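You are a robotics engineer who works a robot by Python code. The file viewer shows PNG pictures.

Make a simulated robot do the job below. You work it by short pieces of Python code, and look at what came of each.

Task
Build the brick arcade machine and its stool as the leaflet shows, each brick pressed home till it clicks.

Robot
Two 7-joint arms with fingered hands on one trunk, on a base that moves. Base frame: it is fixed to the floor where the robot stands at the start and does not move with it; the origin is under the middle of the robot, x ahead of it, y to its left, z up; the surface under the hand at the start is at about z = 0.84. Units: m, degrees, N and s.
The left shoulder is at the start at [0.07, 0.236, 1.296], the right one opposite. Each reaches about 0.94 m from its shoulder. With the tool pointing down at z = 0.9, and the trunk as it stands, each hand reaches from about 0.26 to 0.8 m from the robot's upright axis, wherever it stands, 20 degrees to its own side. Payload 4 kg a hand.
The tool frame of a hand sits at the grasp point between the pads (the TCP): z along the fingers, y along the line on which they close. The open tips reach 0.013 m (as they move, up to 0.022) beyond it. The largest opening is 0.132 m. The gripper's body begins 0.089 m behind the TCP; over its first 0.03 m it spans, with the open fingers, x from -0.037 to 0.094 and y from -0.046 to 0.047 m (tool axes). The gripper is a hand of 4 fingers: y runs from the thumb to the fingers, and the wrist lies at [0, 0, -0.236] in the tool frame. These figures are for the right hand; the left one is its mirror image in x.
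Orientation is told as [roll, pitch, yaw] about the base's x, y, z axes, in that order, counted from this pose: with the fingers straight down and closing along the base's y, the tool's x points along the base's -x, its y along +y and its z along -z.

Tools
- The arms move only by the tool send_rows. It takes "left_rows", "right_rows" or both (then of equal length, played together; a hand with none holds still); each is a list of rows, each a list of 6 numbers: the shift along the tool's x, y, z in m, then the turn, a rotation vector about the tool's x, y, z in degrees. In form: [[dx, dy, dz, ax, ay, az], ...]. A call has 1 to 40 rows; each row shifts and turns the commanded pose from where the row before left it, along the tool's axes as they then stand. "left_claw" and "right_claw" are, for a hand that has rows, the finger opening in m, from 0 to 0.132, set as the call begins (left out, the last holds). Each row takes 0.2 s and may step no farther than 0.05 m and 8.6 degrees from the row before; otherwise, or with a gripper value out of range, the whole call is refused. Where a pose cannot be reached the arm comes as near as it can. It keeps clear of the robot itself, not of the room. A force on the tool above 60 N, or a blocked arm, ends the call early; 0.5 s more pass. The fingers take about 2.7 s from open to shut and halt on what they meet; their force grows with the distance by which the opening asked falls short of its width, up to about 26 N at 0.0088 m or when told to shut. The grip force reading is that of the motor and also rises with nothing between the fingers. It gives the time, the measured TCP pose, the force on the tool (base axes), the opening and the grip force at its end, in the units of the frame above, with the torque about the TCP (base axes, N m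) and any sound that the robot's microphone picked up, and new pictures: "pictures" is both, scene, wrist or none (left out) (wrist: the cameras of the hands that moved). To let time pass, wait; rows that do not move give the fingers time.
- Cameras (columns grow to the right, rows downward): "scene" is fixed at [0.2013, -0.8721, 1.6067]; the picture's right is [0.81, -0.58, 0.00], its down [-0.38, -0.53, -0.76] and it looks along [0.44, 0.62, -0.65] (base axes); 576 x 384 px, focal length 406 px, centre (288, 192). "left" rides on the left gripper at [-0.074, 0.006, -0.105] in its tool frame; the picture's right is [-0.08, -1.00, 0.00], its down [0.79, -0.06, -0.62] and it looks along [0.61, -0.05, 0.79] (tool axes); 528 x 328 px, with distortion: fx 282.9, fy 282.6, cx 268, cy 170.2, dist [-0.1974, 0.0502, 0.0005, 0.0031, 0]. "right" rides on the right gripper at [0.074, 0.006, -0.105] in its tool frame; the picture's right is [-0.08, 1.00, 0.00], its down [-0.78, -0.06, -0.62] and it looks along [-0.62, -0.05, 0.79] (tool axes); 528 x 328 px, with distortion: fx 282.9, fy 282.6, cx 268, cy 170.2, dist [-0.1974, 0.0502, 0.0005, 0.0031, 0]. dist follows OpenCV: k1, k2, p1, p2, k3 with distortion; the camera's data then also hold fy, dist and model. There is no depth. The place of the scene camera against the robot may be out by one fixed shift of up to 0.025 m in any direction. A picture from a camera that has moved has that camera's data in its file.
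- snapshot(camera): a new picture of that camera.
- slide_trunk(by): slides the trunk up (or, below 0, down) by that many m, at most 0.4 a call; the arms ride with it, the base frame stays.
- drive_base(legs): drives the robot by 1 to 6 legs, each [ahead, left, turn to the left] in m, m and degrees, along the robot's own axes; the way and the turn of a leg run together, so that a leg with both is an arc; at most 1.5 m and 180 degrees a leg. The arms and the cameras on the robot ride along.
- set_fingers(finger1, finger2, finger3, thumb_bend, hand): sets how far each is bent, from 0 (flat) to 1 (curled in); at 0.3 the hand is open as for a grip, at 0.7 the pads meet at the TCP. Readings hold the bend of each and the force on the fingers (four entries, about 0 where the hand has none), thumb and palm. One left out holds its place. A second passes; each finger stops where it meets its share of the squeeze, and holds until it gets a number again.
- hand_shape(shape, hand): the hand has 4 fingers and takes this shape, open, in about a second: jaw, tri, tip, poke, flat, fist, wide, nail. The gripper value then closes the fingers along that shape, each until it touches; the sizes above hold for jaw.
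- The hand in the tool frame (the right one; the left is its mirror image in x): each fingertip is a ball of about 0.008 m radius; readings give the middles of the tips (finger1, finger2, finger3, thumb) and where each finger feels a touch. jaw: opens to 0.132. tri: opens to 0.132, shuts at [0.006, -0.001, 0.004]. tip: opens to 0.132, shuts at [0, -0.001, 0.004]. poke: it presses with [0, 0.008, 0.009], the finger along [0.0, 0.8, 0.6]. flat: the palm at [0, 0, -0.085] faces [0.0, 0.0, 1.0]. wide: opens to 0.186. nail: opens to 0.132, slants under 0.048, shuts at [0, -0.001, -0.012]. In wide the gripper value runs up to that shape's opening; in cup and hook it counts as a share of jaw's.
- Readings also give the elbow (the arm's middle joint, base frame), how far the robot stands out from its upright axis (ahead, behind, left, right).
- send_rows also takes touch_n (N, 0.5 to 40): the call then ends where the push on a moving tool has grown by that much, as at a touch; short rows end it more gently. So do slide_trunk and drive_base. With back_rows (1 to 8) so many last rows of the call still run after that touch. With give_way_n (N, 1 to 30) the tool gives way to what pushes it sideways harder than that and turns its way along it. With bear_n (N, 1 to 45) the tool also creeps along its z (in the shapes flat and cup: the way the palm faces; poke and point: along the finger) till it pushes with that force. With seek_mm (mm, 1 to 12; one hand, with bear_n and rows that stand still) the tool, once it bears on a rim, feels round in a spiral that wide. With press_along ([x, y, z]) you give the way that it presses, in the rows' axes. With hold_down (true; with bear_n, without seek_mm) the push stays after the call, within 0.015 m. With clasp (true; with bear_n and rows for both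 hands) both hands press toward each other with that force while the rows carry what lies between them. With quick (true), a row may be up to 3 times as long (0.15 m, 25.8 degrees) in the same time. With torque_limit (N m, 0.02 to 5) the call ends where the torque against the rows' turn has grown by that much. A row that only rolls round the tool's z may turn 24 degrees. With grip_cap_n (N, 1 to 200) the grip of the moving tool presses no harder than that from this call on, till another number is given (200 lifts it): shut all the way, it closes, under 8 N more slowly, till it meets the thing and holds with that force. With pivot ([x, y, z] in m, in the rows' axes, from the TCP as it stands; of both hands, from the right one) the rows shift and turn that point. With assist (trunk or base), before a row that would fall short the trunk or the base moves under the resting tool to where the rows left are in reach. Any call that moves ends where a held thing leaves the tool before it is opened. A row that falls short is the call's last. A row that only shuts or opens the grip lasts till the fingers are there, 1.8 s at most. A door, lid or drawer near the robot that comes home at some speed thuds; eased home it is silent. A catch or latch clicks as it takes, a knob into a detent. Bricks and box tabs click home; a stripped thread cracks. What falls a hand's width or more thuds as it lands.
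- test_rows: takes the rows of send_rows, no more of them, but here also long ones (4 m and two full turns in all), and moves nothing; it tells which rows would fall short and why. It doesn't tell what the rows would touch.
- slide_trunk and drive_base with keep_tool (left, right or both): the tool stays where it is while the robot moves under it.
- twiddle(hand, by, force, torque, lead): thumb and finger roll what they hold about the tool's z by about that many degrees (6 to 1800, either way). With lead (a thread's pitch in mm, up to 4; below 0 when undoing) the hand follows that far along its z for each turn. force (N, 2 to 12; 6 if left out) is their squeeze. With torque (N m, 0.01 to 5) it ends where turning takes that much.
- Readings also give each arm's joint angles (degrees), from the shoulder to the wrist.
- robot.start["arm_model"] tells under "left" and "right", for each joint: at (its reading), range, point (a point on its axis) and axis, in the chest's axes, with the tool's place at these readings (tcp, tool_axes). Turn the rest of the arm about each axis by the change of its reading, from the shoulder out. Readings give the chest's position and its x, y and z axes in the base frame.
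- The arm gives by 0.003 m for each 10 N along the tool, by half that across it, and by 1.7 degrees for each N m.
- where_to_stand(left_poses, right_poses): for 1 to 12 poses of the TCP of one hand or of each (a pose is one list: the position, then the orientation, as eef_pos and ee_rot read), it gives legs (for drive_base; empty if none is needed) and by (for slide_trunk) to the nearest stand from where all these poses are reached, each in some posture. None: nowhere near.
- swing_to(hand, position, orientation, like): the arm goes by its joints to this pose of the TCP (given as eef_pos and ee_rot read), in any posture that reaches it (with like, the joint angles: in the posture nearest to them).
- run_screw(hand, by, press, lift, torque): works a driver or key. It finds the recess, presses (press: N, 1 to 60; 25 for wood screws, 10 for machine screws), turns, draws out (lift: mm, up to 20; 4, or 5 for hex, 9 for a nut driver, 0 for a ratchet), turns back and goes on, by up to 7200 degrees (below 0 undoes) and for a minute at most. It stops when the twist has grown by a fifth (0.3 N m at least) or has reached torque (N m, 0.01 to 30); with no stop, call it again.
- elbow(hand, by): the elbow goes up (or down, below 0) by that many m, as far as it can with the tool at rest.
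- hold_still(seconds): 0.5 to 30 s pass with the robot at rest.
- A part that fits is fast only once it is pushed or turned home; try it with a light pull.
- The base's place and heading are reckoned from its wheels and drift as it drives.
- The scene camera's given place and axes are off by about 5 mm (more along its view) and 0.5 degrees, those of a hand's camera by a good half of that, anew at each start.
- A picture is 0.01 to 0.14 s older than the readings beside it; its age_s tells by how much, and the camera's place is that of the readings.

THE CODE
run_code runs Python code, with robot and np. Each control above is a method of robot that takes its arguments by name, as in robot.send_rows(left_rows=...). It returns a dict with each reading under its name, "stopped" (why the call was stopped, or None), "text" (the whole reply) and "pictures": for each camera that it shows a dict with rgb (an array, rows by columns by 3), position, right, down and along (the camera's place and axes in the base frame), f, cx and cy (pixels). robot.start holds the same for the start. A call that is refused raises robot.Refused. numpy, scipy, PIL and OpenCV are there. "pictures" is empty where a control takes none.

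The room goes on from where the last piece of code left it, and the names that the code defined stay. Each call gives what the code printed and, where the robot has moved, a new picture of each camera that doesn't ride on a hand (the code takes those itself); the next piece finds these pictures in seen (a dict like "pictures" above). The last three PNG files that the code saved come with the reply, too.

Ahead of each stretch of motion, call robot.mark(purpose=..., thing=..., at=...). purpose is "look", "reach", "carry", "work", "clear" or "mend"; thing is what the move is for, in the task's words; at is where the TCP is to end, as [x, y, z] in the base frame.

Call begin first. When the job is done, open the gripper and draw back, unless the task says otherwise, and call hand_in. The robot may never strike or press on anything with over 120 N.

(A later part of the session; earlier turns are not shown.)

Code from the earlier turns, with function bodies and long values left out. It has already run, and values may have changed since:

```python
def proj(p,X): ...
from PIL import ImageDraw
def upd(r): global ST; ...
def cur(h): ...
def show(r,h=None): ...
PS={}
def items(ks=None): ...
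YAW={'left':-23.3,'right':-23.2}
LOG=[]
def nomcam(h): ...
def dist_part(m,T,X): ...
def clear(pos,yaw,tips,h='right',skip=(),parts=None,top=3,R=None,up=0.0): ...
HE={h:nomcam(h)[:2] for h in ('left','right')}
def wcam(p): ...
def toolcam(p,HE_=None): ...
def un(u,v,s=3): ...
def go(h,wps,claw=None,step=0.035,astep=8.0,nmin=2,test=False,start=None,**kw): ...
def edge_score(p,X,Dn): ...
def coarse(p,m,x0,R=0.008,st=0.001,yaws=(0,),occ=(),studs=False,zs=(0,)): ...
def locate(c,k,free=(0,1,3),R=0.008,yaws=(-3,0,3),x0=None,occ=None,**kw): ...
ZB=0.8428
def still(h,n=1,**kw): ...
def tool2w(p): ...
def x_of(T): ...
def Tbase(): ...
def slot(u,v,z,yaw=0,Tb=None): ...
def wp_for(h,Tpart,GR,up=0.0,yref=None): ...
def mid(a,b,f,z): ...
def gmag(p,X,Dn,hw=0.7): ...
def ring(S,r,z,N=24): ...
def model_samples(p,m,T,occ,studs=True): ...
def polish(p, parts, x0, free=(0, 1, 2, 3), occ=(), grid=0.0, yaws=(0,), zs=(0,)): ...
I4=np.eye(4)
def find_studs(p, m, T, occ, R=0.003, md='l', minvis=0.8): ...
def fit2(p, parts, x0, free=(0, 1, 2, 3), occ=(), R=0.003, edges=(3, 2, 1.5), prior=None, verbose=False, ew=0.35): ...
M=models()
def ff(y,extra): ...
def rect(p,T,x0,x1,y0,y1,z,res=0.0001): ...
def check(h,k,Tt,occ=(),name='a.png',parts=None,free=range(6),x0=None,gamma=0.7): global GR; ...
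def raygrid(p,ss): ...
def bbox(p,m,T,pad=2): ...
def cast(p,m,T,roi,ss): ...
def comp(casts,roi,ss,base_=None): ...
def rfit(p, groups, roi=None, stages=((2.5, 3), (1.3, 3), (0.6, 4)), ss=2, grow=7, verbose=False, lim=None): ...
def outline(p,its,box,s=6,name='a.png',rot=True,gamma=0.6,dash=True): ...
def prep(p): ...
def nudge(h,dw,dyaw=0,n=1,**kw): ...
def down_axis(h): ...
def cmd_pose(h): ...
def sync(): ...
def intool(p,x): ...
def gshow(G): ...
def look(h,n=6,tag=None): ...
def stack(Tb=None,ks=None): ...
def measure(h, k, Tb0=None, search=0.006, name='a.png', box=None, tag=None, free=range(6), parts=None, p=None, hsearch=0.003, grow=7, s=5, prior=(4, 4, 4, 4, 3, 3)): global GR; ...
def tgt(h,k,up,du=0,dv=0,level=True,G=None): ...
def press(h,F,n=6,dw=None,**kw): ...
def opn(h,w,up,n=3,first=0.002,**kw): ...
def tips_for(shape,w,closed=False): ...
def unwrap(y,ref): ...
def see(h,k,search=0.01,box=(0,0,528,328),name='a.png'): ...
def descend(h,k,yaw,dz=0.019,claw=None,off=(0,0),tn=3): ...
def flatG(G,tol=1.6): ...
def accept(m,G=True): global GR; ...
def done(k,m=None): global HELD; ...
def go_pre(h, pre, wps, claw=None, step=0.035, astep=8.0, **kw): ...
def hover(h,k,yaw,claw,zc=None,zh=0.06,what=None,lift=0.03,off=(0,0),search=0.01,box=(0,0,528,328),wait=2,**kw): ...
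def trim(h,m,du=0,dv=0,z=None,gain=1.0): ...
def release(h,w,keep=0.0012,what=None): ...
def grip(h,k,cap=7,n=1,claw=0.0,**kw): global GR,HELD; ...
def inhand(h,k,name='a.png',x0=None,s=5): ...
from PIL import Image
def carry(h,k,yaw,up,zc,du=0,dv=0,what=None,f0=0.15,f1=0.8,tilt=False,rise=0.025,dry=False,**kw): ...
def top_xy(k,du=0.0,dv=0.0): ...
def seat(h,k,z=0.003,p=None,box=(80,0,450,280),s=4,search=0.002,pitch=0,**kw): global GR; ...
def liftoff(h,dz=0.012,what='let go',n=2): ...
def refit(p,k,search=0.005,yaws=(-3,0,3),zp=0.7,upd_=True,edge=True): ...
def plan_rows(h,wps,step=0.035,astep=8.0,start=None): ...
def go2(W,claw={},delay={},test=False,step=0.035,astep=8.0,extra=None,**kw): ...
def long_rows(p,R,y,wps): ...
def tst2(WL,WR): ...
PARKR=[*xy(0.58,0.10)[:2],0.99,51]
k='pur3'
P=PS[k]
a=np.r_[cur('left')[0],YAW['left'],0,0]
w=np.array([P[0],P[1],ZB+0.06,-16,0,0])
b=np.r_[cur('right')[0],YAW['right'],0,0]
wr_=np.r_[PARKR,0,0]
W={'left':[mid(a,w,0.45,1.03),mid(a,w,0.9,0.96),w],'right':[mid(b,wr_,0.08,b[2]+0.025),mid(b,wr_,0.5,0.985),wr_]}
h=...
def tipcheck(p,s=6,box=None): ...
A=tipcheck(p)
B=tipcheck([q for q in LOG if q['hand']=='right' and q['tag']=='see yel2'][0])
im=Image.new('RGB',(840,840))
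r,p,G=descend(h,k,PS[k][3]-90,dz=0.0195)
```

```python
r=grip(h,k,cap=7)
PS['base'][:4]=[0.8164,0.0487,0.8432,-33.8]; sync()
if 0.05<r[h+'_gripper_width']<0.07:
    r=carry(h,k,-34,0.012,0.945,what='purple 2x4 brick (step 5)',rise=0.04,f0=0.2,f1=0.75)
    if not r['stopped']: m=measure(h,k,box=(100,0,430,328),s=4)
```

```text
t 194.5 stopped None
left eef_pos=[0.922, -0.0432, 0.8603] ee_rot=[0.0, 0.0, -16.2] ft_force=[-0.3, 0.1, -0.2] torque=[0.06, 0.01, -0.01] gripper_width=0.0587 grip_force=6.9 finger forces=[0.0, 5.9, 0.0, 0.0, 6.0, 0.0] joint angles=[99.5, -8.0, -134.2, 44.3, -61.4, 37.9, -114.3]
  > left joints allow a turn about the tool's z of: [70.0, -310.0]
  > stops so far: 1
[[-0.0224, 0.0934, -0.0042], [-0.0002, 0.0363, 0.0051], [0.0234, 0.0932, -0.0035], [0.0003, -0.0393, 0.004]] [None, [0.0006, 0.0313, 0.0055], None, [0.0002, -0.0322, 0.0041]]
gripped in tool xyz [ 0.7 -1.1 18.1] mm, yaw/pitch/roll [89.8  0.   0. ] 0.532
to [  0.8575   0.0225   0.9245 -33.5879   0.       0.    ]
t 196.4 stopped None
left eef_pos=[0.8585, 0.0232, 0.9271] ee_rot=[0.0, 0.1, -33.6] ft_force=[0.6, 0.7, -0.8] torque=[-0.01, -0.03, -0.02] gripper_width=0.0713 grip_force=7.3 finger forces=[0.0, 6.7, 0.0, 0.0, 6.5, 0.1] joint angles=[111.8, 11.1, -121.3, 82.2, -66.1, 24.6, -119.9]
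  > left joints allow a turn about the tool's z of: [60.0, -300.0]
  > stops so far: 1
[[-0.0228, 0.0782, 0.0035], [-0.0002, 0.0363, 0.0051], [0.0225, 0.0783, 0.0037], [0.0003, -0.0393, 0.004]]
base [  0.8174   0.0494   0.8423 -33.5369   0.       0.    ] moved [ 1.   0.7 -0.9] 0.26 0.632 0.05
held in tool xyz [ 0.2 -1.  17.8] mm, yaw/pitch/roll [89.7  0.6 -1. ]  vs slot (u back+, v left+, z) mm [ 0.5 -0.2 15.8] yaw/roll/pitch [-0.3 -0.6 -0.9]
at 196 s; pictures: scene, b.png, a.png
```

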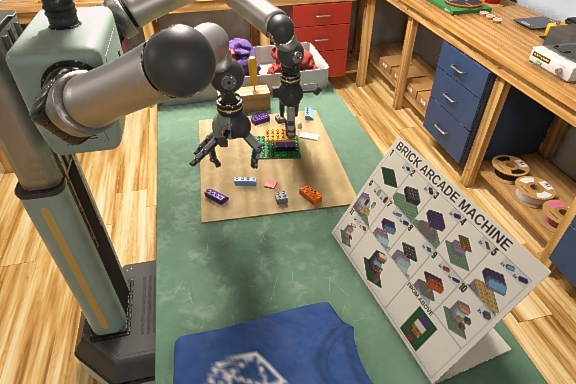

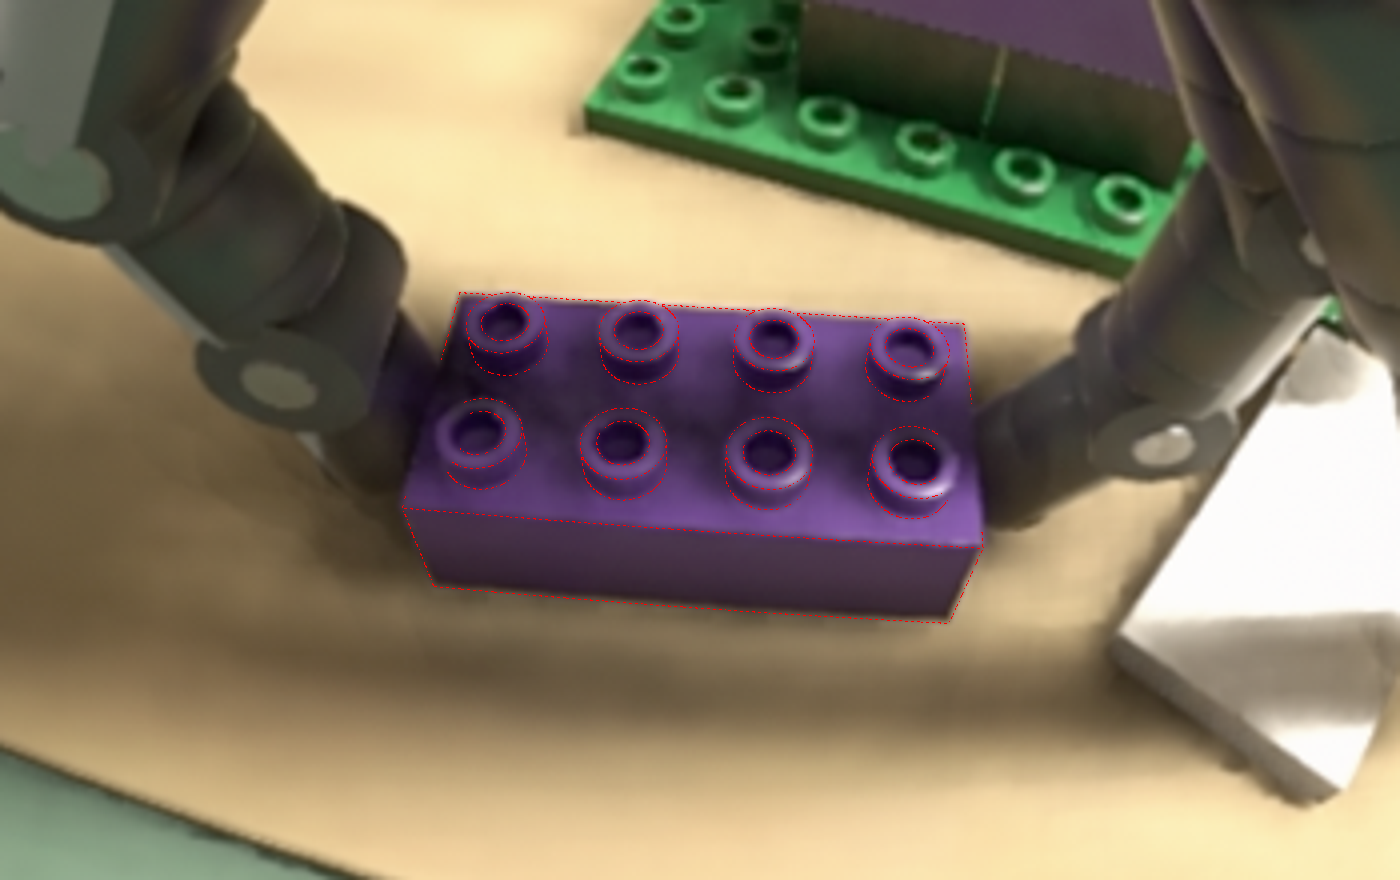

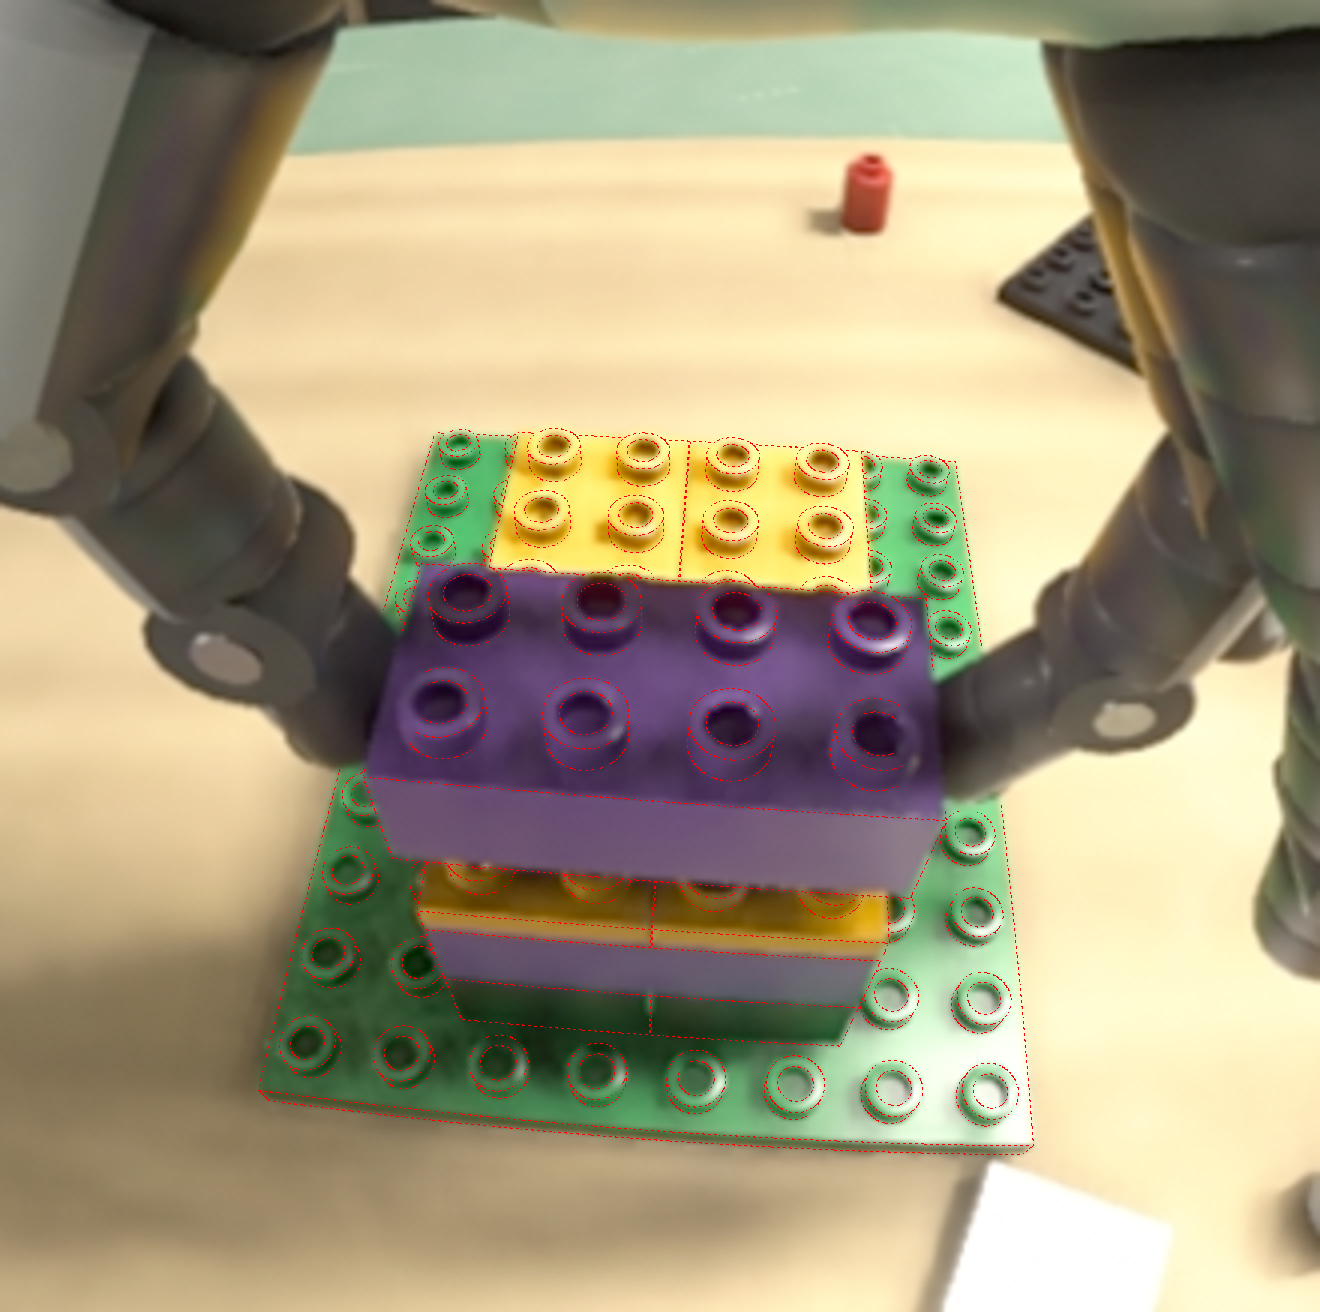

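```python
accept(m); r=trim(h,m,z=0.0063)
m=measure(h,k,search=0,hsearch=0,box=(100,0,430,260),s=4)
```

```text
t 197.7 stopped None
left eef_pos=[0.8584, 0.0227, 0.9191] ee_rot=[0.0, 0.1, -33.6] ft_force=[-0.3, -0.8, 0.1] torque=[0.0, 0.03, 0.01] gripper_width=0.0714 grip_force=7.2 finger forces=[0.0, 6.6, 0.1, 0.0, 6.6, 0.1] joint angles=[110.8, 11.1, -121.6, 82.1, -65.4, 23.8, -119.8]
  > left joints allow a turn about the tool's z of: [70.0, -300.0]
  > stops so far: 1
base [  0.8178   0.0485   0.8443 -33.5999   0.       0.    ] moved [ 0.5 -0.9  2. ] -0.06 0.591 0.06
held in tool xyz [ 0.1 -1.  17.4] mm, yaw/pitch/roll [89.9  0.6 -0.6]  vs slot (u back+, v left+, z) mm [-0.1 -0.   6.2] yaw/roll/pitch [-0.1 -0.6 -0.5]
at 198 s; pictures: scene, a.png
```

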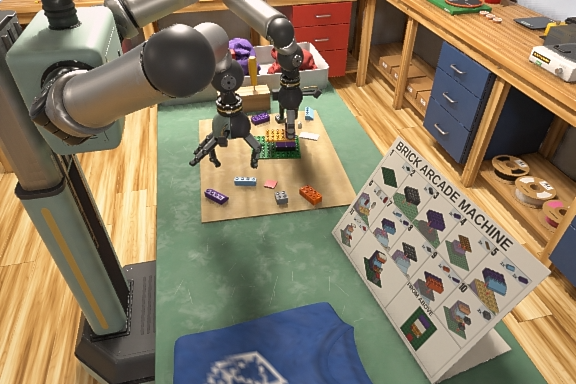

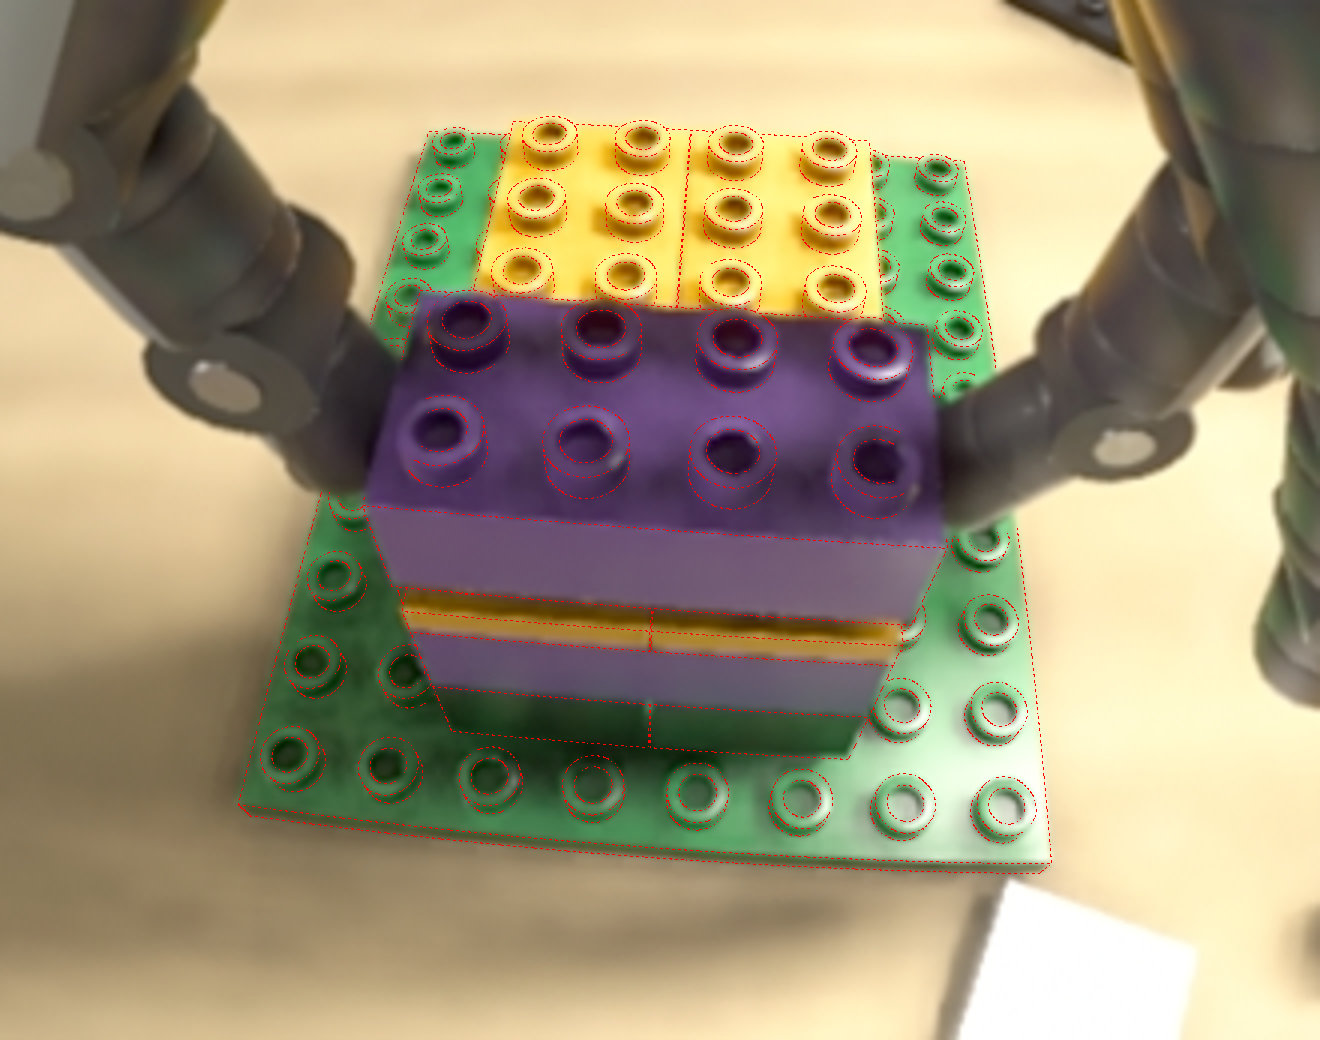

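```python
accept(m)
def home(h,k,F=26,n=8,what=None,cap=26,dw=None,box=(100,0,430,260),**kw):
    q=top_xy(k); z=cur(h)[0][2]; robot.mark(purpose='work',thing=what or k,at=[float(cur(h)[0][0]),float(cur(h)[0][1]),float(z-0.007)])
    r=press(h,F,n,dw=dw,grip_cap_n=cap,**kw); print(r.get(h+'_touch'))
    m=seat(h,k,0.0005,box=box,prior=(4,4,4,4,5,5)); return r,m
r,m=home(h,k,26,8,'purple 2x4 brick (step 5)')
```

```text
t 199.5 stopped None
left eef_pos=[0.8571, 0.0207, 0.9091] ee_rot=[0.1, -0.3, -33.5] ft_force=[-2.1, 1.6, 26.9] torque=[0.01, -0.03, 0.0] gripper_width=0.0575 grip_force=25.7 finger forces=[0.1, 28.2, 0.0, 0.1, 28.4, 0.1] joint angles=[109.6, 10.7, -121.9, 81.3, -64.7, 22.9, -119.9]
  > left joints allow a turn about the tool's z of: [60.0, -300.0]
  > heard: click
  > stops so far: 1
mean [-0.91, 0.93, 16.71] [[-0.0228, 0.0782, 0.0035], [0.0, 0.0366, 0.0039], [0.0225, 0.0783, 0.0037], [0.0009, -0.037, 0.003]]
[None, [0.0005, 0.0324, 0.0038], None, [0.0, -0.0308, 0.0023]]
base [  0.817    0.0477   0.843  -33.6412   0.       0.    ] moved [-0.8 -0.8 -1.3] -0.04 0.544 0.04
held in tool xyz [ 0.9 -0.  15.6] mm, yaw/pitch/roll [89.7  0.1 -0.7]  vs slot (u back+, v left+, z) mm [-0.5 -0.2 -0.7] yaw/roll/pitch [-0.2  0.  -1. ]
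at 200 s; pictures: scene, a.png
```

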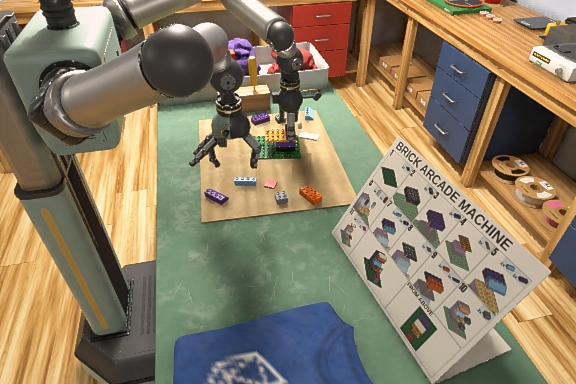

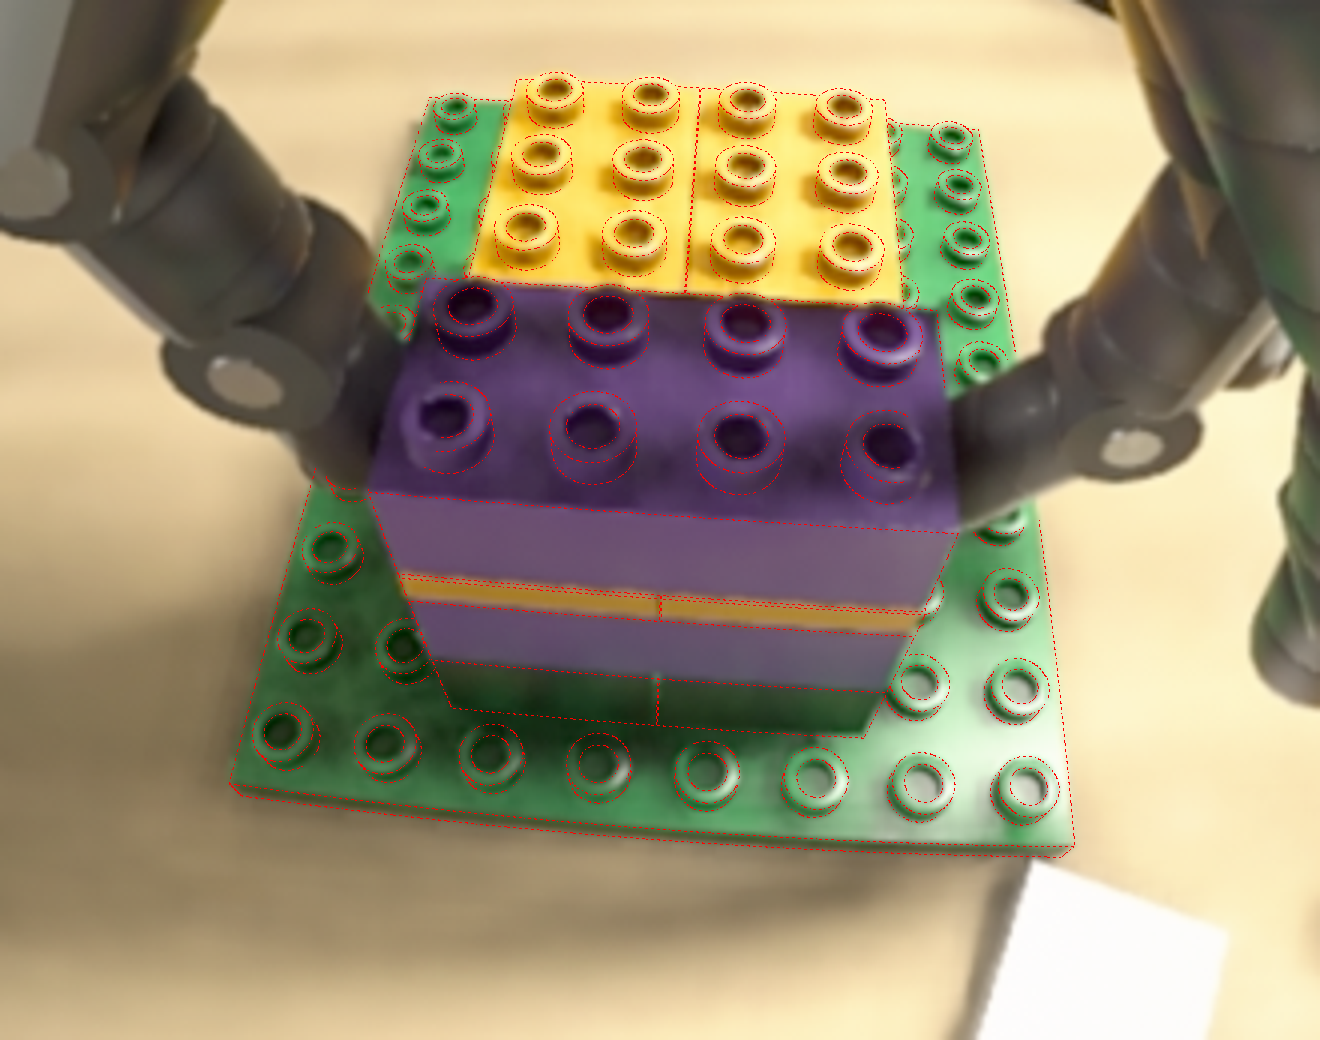

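```python
done(k,m); release(h,0.08,what='purple 2x4 brick (step 5)')
k='bsl'; p=hover(h,k,-43,0.077,zh=0.055,what='blue slope',lift=0.025,zc=0.945,wait=0)
```

```text
t 201.9 stopped None
left eef_pos=[0.858, 0.0205, 0.9112] ee_rot=[0.0, 0.1, -33.5] ft_force=[-0.2, 0.4, 0.4] torque=[0.02, -0.01, -0.02] gripper_width=0.0844 grip_force=0.0 finger forces=[0.1, 0.1, 0.0, 0.0, 0.1, 0.0] joint angles=[110.0, 10.7, -121.8, 81.4, -65.1, 23.4, -119.9]
  > left joints allow a turn about the tool's z of: [70.0, -300.0]
  > stops so far: 1
[[-0.0231, 0.0983, -0.008], [0.0, 0.0491, 0.0056], [0.0234, 0.0983, -0.0083], [0.0004, -0.0498, 0.004]]
t 204.8 stopped None
left eef_pos=[1.0448, 0.1457, 0.899] ee_rot=[0.2, 0.0, -43.1] ft_force=[-0.6, 0.3, -0.3] torque=[-0.02, -0.02, -0.02] gripper_width=0.0775 grip_force=0.1 finger forces=[0.0, 0.1, 0.0, 0.0, 0.0, 0.1] joint angles=[104.6, 10.7, -143.5, 46.5, -58.5, 43.6, -158.2]
  > left joints allow a turn about the tool's z of: [10.0, -360.0]
  > stops so far: 1
bsl edge [ 1.038   0.1475  0.8428 50.2506] render [ 1.0385  0.1471  0.8439 50.5223] moved [-5.2  0.3  1.1] 0.531 0.17
    in tool xyz [ 5.5 -3.5 55. ] mm, yaw/pitch/roll [93.6  0.2  0. ]
at 205 s; pictures: scene, a.png
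```

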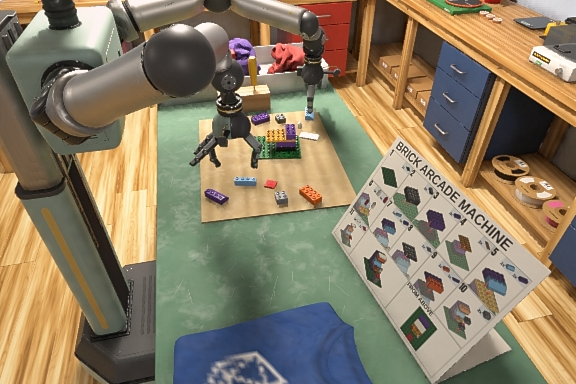

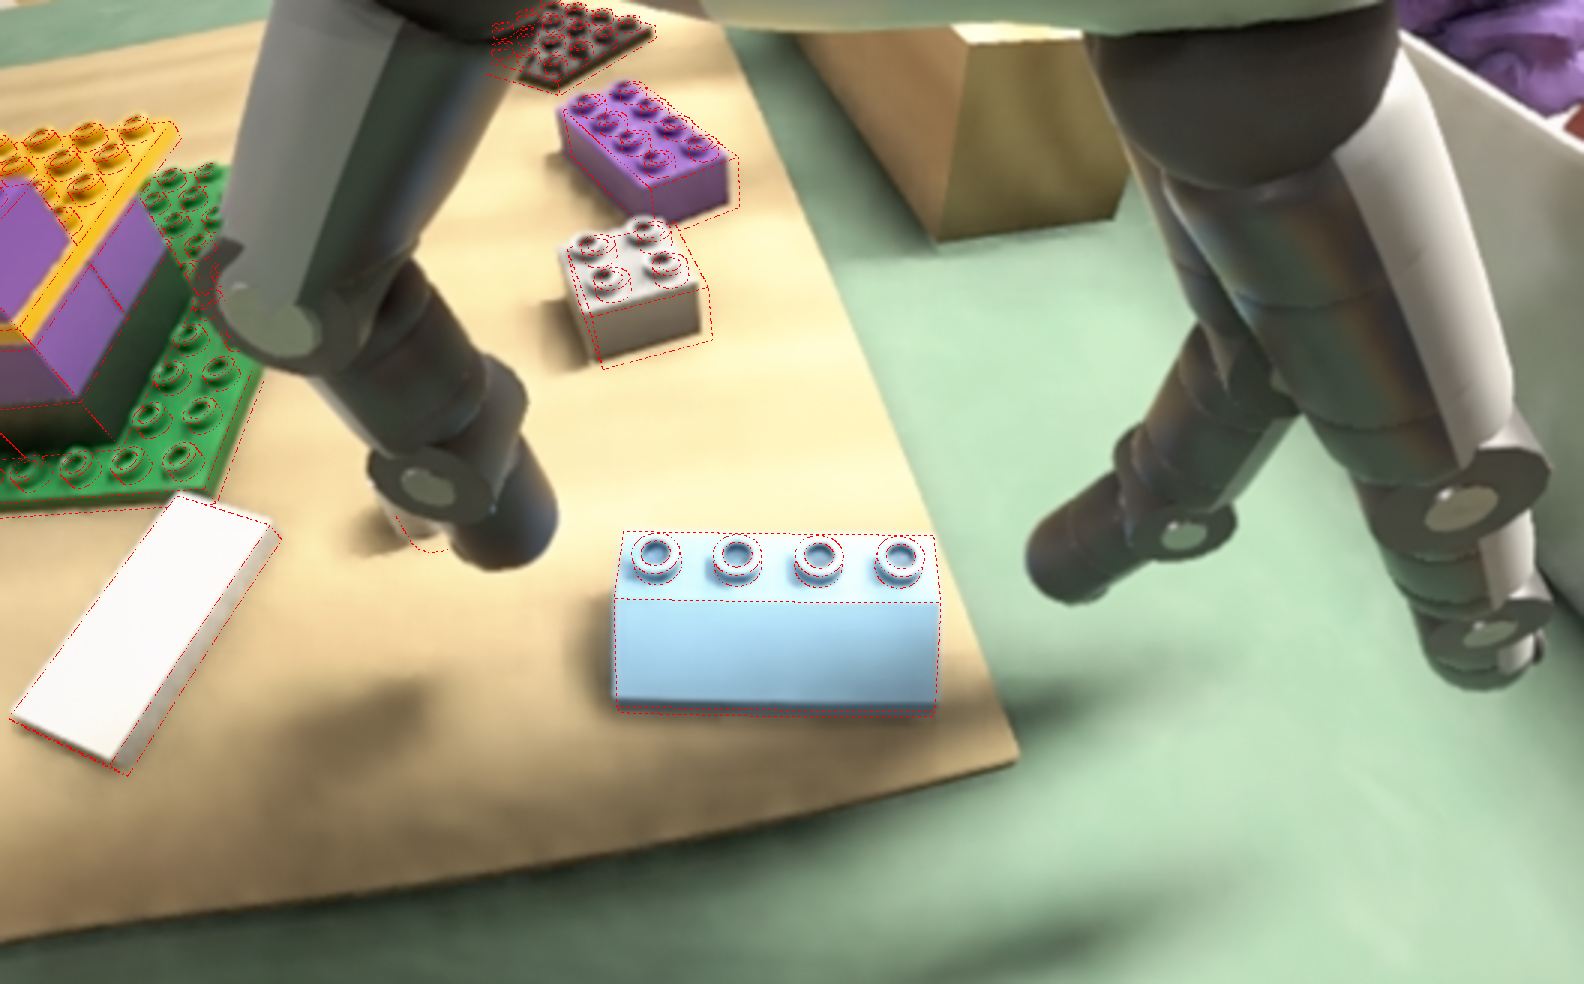

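```python
print({a:(b if np.size(b)<30 else np.shape(b)) for a,b in M['sl'].items()})
refit(p,'pur4',0.008); refit(p,'grey2',0.008)
r,p,G=descend(h,k,PS[k][3]-90,dz=0.018,off=(0.0025,0.0005))
```

```text
Traceback (most recent call last):
  File "code121", line 1, in <module>
    print({a:(b if np.size(b)<30 else np.shape(b)) for a,b in M['sl'].items()})
                   ~~~~~~~^^^
ValueError: setting an array element with a sequence. The requested array has an inhomogeneous shape after 1 dimensions. The detected shape was (7,) + inhomogeneous part.
at 205 s; pictures: none, as the robot has not moved
```

```python
print(M['sl'])
refit(p,'pur4',0.008); refit(p,'grey2',0.008)
r,p,G=descend(h,k,PS[k][3]-90,dz=0.018,off=(0.0025,0.0005))
```

```text
{'V': array([[-0.0319, -0.0159,  0.    ],
       [-0.0319,  0.0159,  0.    ],
       [-0.0319,  0.0159,  0.0192],
       [-0.0319,  0.    ,  0.0192],
       [-0.0319, -0.0159,  0.0034],
       [ 0.0319, -0.0159,  0.    ],
       [ 0.0319,  0.0159,  0.    ],
       [ 0.0319,  0.0159,  0.0192],
       [ 0.0319,  0.    ,  0.0192],
       [ 0.0319, -0.0159,  0.0034]]), 'F': [[4, 3, 2, 1, 0], [5, 6, 7, 8, 9], [0, 1, 6, 5], [1, 2, 7, 6], [2, 3, 8, 7], [3, 4, 9, 8], [4, 0, 5, 9]], 'N': array([[-1.    ,  0.    ,  0.    ],
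       [ 1.    ,  0.    ,  0.    ],
       [ 0.    ,  0.    , -1.    ],
       [ 0.    ,  1.    ,  0.    ],
       [ 0.    ,  0.    ,  1.    ],
       [ 0.    , -0.7049,  0.7093],
       [ 0.    , -1.    ,  0.    ]]), 'd': array([0.0319, 0.0319, 0.    , 0.0159, 0.0192, 0.0136, 0.0159]), 'E': {(3, 4): [0, 5], (2, 3): [0, 4], (1, 2): [0, 3], (0, 1): [0, 2], (0, 4): [0, 6], (5, 6): [1, 2], (6, 7): [1, 3], (7, 8): [1, 4], (8, 9): [1, 5], (5, 9): [1, 6], (1, 6): [2, 3], (0, 5): [2, 6], (2, 7): [3, 4], (3, 8): [4, 5], (4, 9): [5, 6]}, 'S': array([[-0.024 ,  0.008 ,  0.0192],
       [-0.008 ,  0.008 ,  0.0192],
       [ 0.008 ,  0.008 ,  0.0192],
       [ 0.024 ,  0.008 ,  0.0192]]), 'h': 0.0192, 'nx': 4, 'ny': 2, 'rnd': False, 'slope': True}
pur4 edge [ 0.8696  0.222   0.8428 -3.1966] render [ 0.8694  0.2219  0.8429 -3.2146] moved [-2.7 -2.   0.1] 0.457 0.06 | in tool xyz [180.1 -64.4  55.9] mm, yaw/pitch/roll [39.9  0.1 -0.2]
grey2 edge [  0.9295   0.1805   0.8428 -14.9753] render [  0.9294   0.1803   0.8428 -15.0425] moved [-3.3 -1.5 -0. ] 0.434 0.16 | in tool xyz [107.9 -53.8  56.1] mm, yaw/pitch/roll [28.1  0.1 -0.2]
t 206.9 stopped None
left eef_pos=[1.0362, 0.1499, 0.8607] ee_rot=[-0.2, 0.2, -39.6] ft_force=[0.0, -0.7, -0.3] torque=[0.04, -0.02, -0.01] gripper_width=0.0775 grip_force=0.1 finger forces=[0.0, 0.0, 0.1, 0.0, 0.1, 0.1] joint angles=[101.7, 12.9, -140.6, 48.9, -57.3, 38.9, -153.8]
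  > left joints allow a turn about the tool's z of: [20.0, -350.0]
  > stops so far: 1
bsl edge [ 1.0399  0.1454  0.8439 50.1955] render [ 1.0392  0.146   0.8429 50.5122] moved [ 0.7 -1.1 -1.1] 0.741 0.1
    in tool xyz [-4.9 -1.  17.8] mm, yaw/pitch/roll [90.1 -0.2 -0.2]
at 207 s; pictures: scene, b.png
```

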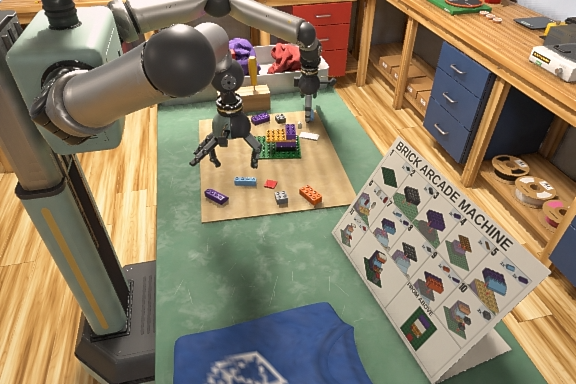

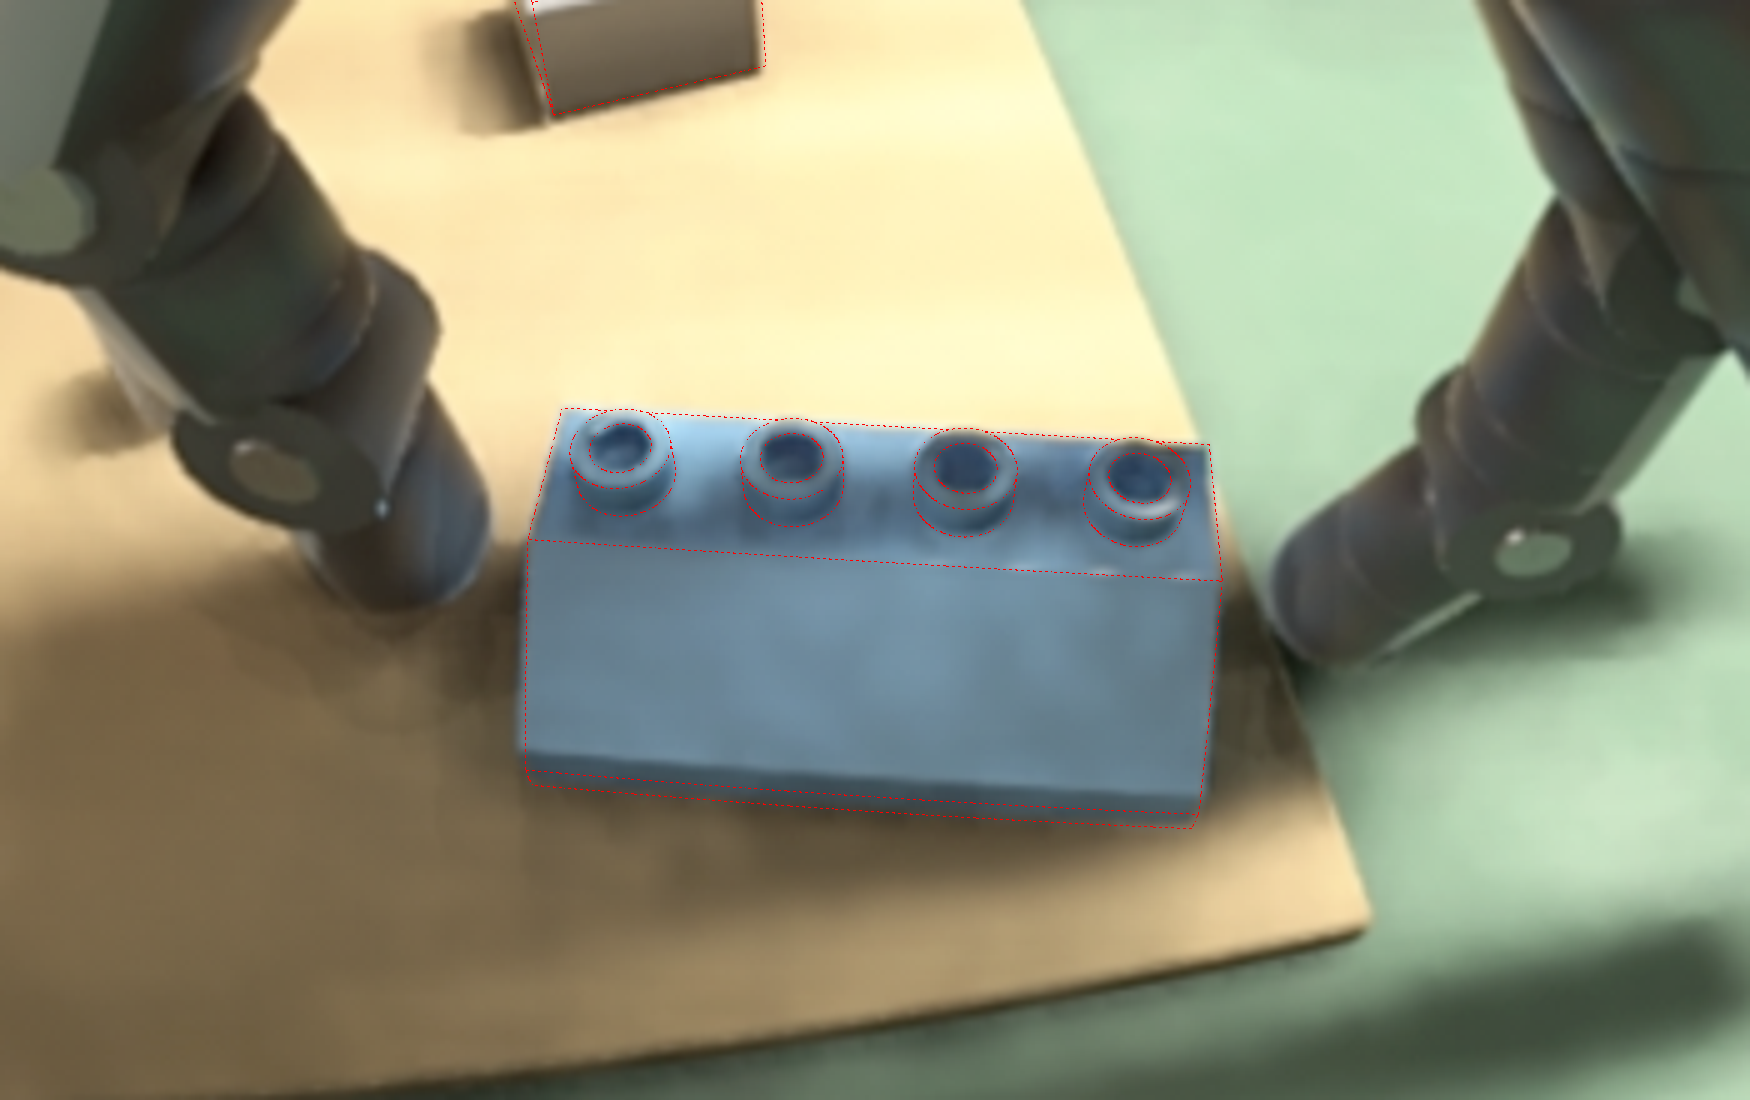

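```python
def set_lip(L):
    m=M['sl']; m['V'][4,2]=L; m['V'][9,2]=L; a=m['V'][4]-m['V'][3]; n=np.array([0,-abs(a[2]),abs(a[1])]); n/=np.linalg.norm(n); m['N'][5]=n; m['d'][5]=n@m['V'][3]
res=[]
c=wcam(p)
for L in (0.0064,0.0072,0.008):
    set_lip(L); X,info=rfit(c,[dict(x=PS[k],free=(0,1,2,3),parts=[(M['sl'],I4)],prior=[10,10,3,6,3,3])],stages=((1.2,2),(0.7,3)),grow=4); print(L,info['rel'],gshow(intool(p,X[0]))); res.append((info['rel'],L))
set_lip(min(res)[1])
r=upd(robot.send_rows(left_rows=[[-0.002,0,0,0,0,0]]))
r=grip(h,k,cap=7)
```

```text
0.0064 0.666 in tool xyz [-4.4 -1.  18.3] mm, yaw/pitch/roll [90.  -0.2 -0.2]
0.0072 0.654 in tool xyz [-4.7 -1.  18. ] mm, yaw/pitch/roll [90.  -0.2 -0.2]
0.008 0.673 in tool xyz [-5.1 -1.1 17.7] mm, yaw/pitch/roll [90.  -0.2 -0.2]
t 209.0 stopped None
left eef_pos=[1.0368, 0.1488, 0.8599] ee_rot=[-0.2, 0.2, -39.6] ft_force=[-0.2, -0.3, -0.2] torque=[0.01, 0.02, 0.05] gripper_width=0.0588 grip_force=7.1 finger forces=[0.0, 6.2, 0.0, 0.1, 6.3, 0.0] joint angles=[101.4, 12.5, -140.9, 48.1, -57.2, 39.3, -153.8]
  > left joints allow a turn about the tool's z of: [20.0, -360.0]
  > stops so far: 1
[[-0.0233, 0.0926, -0.0039], [0.0004, 0.0358, 0.0053], [0.0232, 0.093, -0.004], [-0.0001, -0.0403, 0.0047]] [None, [0.0002, 0.0309, 0.0056], None, [0.0005, -0.0335, 0.0044]]
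gripped in tool xyz [-3.1 -2.2 17.2] mm, yaw/pitch/roll [90.  -0.2 -0.2] 0.667
at 209 s; pictures: scene, b.png
```

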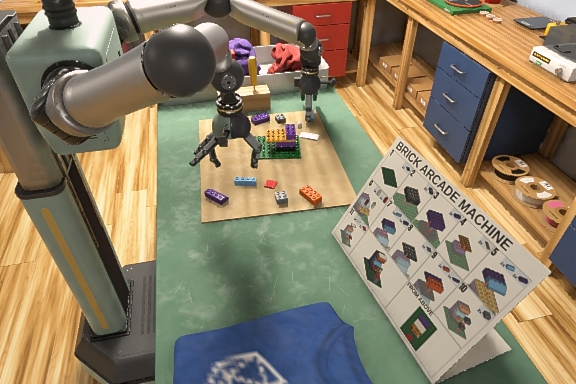

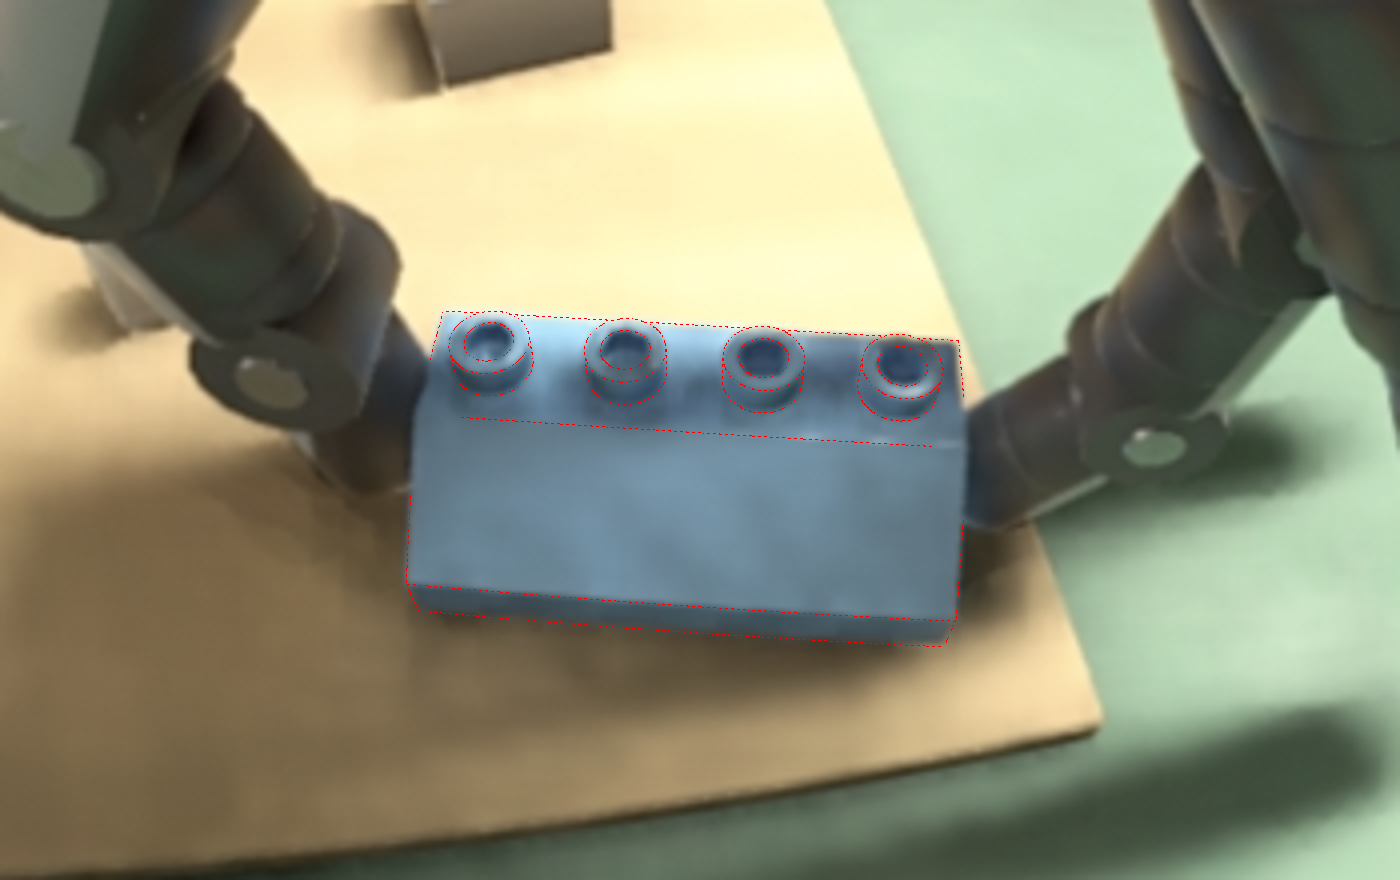

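```python
r=carry(h,k,146,0.027,0.962,du=-0.003,what='blue slope',rise=0.035,f0=0.15,f1=0.85)
if not r['stopped']: m=measure(h,k,box=(100,0,430,300),s=4)
```

```text
to [  0.8291   0.0369   0.9384 146.3785   0.       0.    ]
t 215.5 stopped None
left eef_pos=[0.8299, 0.0349, 0.9393] ee_rot=[-0.2, 0.0, 146.3] ft_force=[1.5, -0.7, -0.1] torque=[0.01, 0.01, 0.03] gripper_width=0.0598 grip_force=6.9 finger forces=[0.1, 6.8, 0.0, 0.0, 6.8, 0.0] joint angles=[110.2, 15.8, -113.7, 89.8, -72.1, 19.3, 62.5]
  > left joints allow a turn about the tool's z of: [250.0, -110.0]
  > stops so far: 1
[[-0.0231, 0.0778, 0.0023], [0.0004, 0.0358, 0.0053], [0.0232, 0.078, 0.003], [-0.0001, -0.0403, 0.0047]]
base [  0.8213   0.0466   0.844  -33.883    0.       0.    ] moved [ 4.3 -1.1  1. ] -0.24 0.613 0.11
held in tool xyz [-3.1 -2.  17.1] mm, yaw/pitch/roll [89.6 -0.3 -0.5]  vs slot (u back+, v left+, z) mm [-5.4 -2.8 27. ] yaw/roll/pitch [-0.2 -0.1  0.5]
at 216 s; pictures: scene, a.png
```

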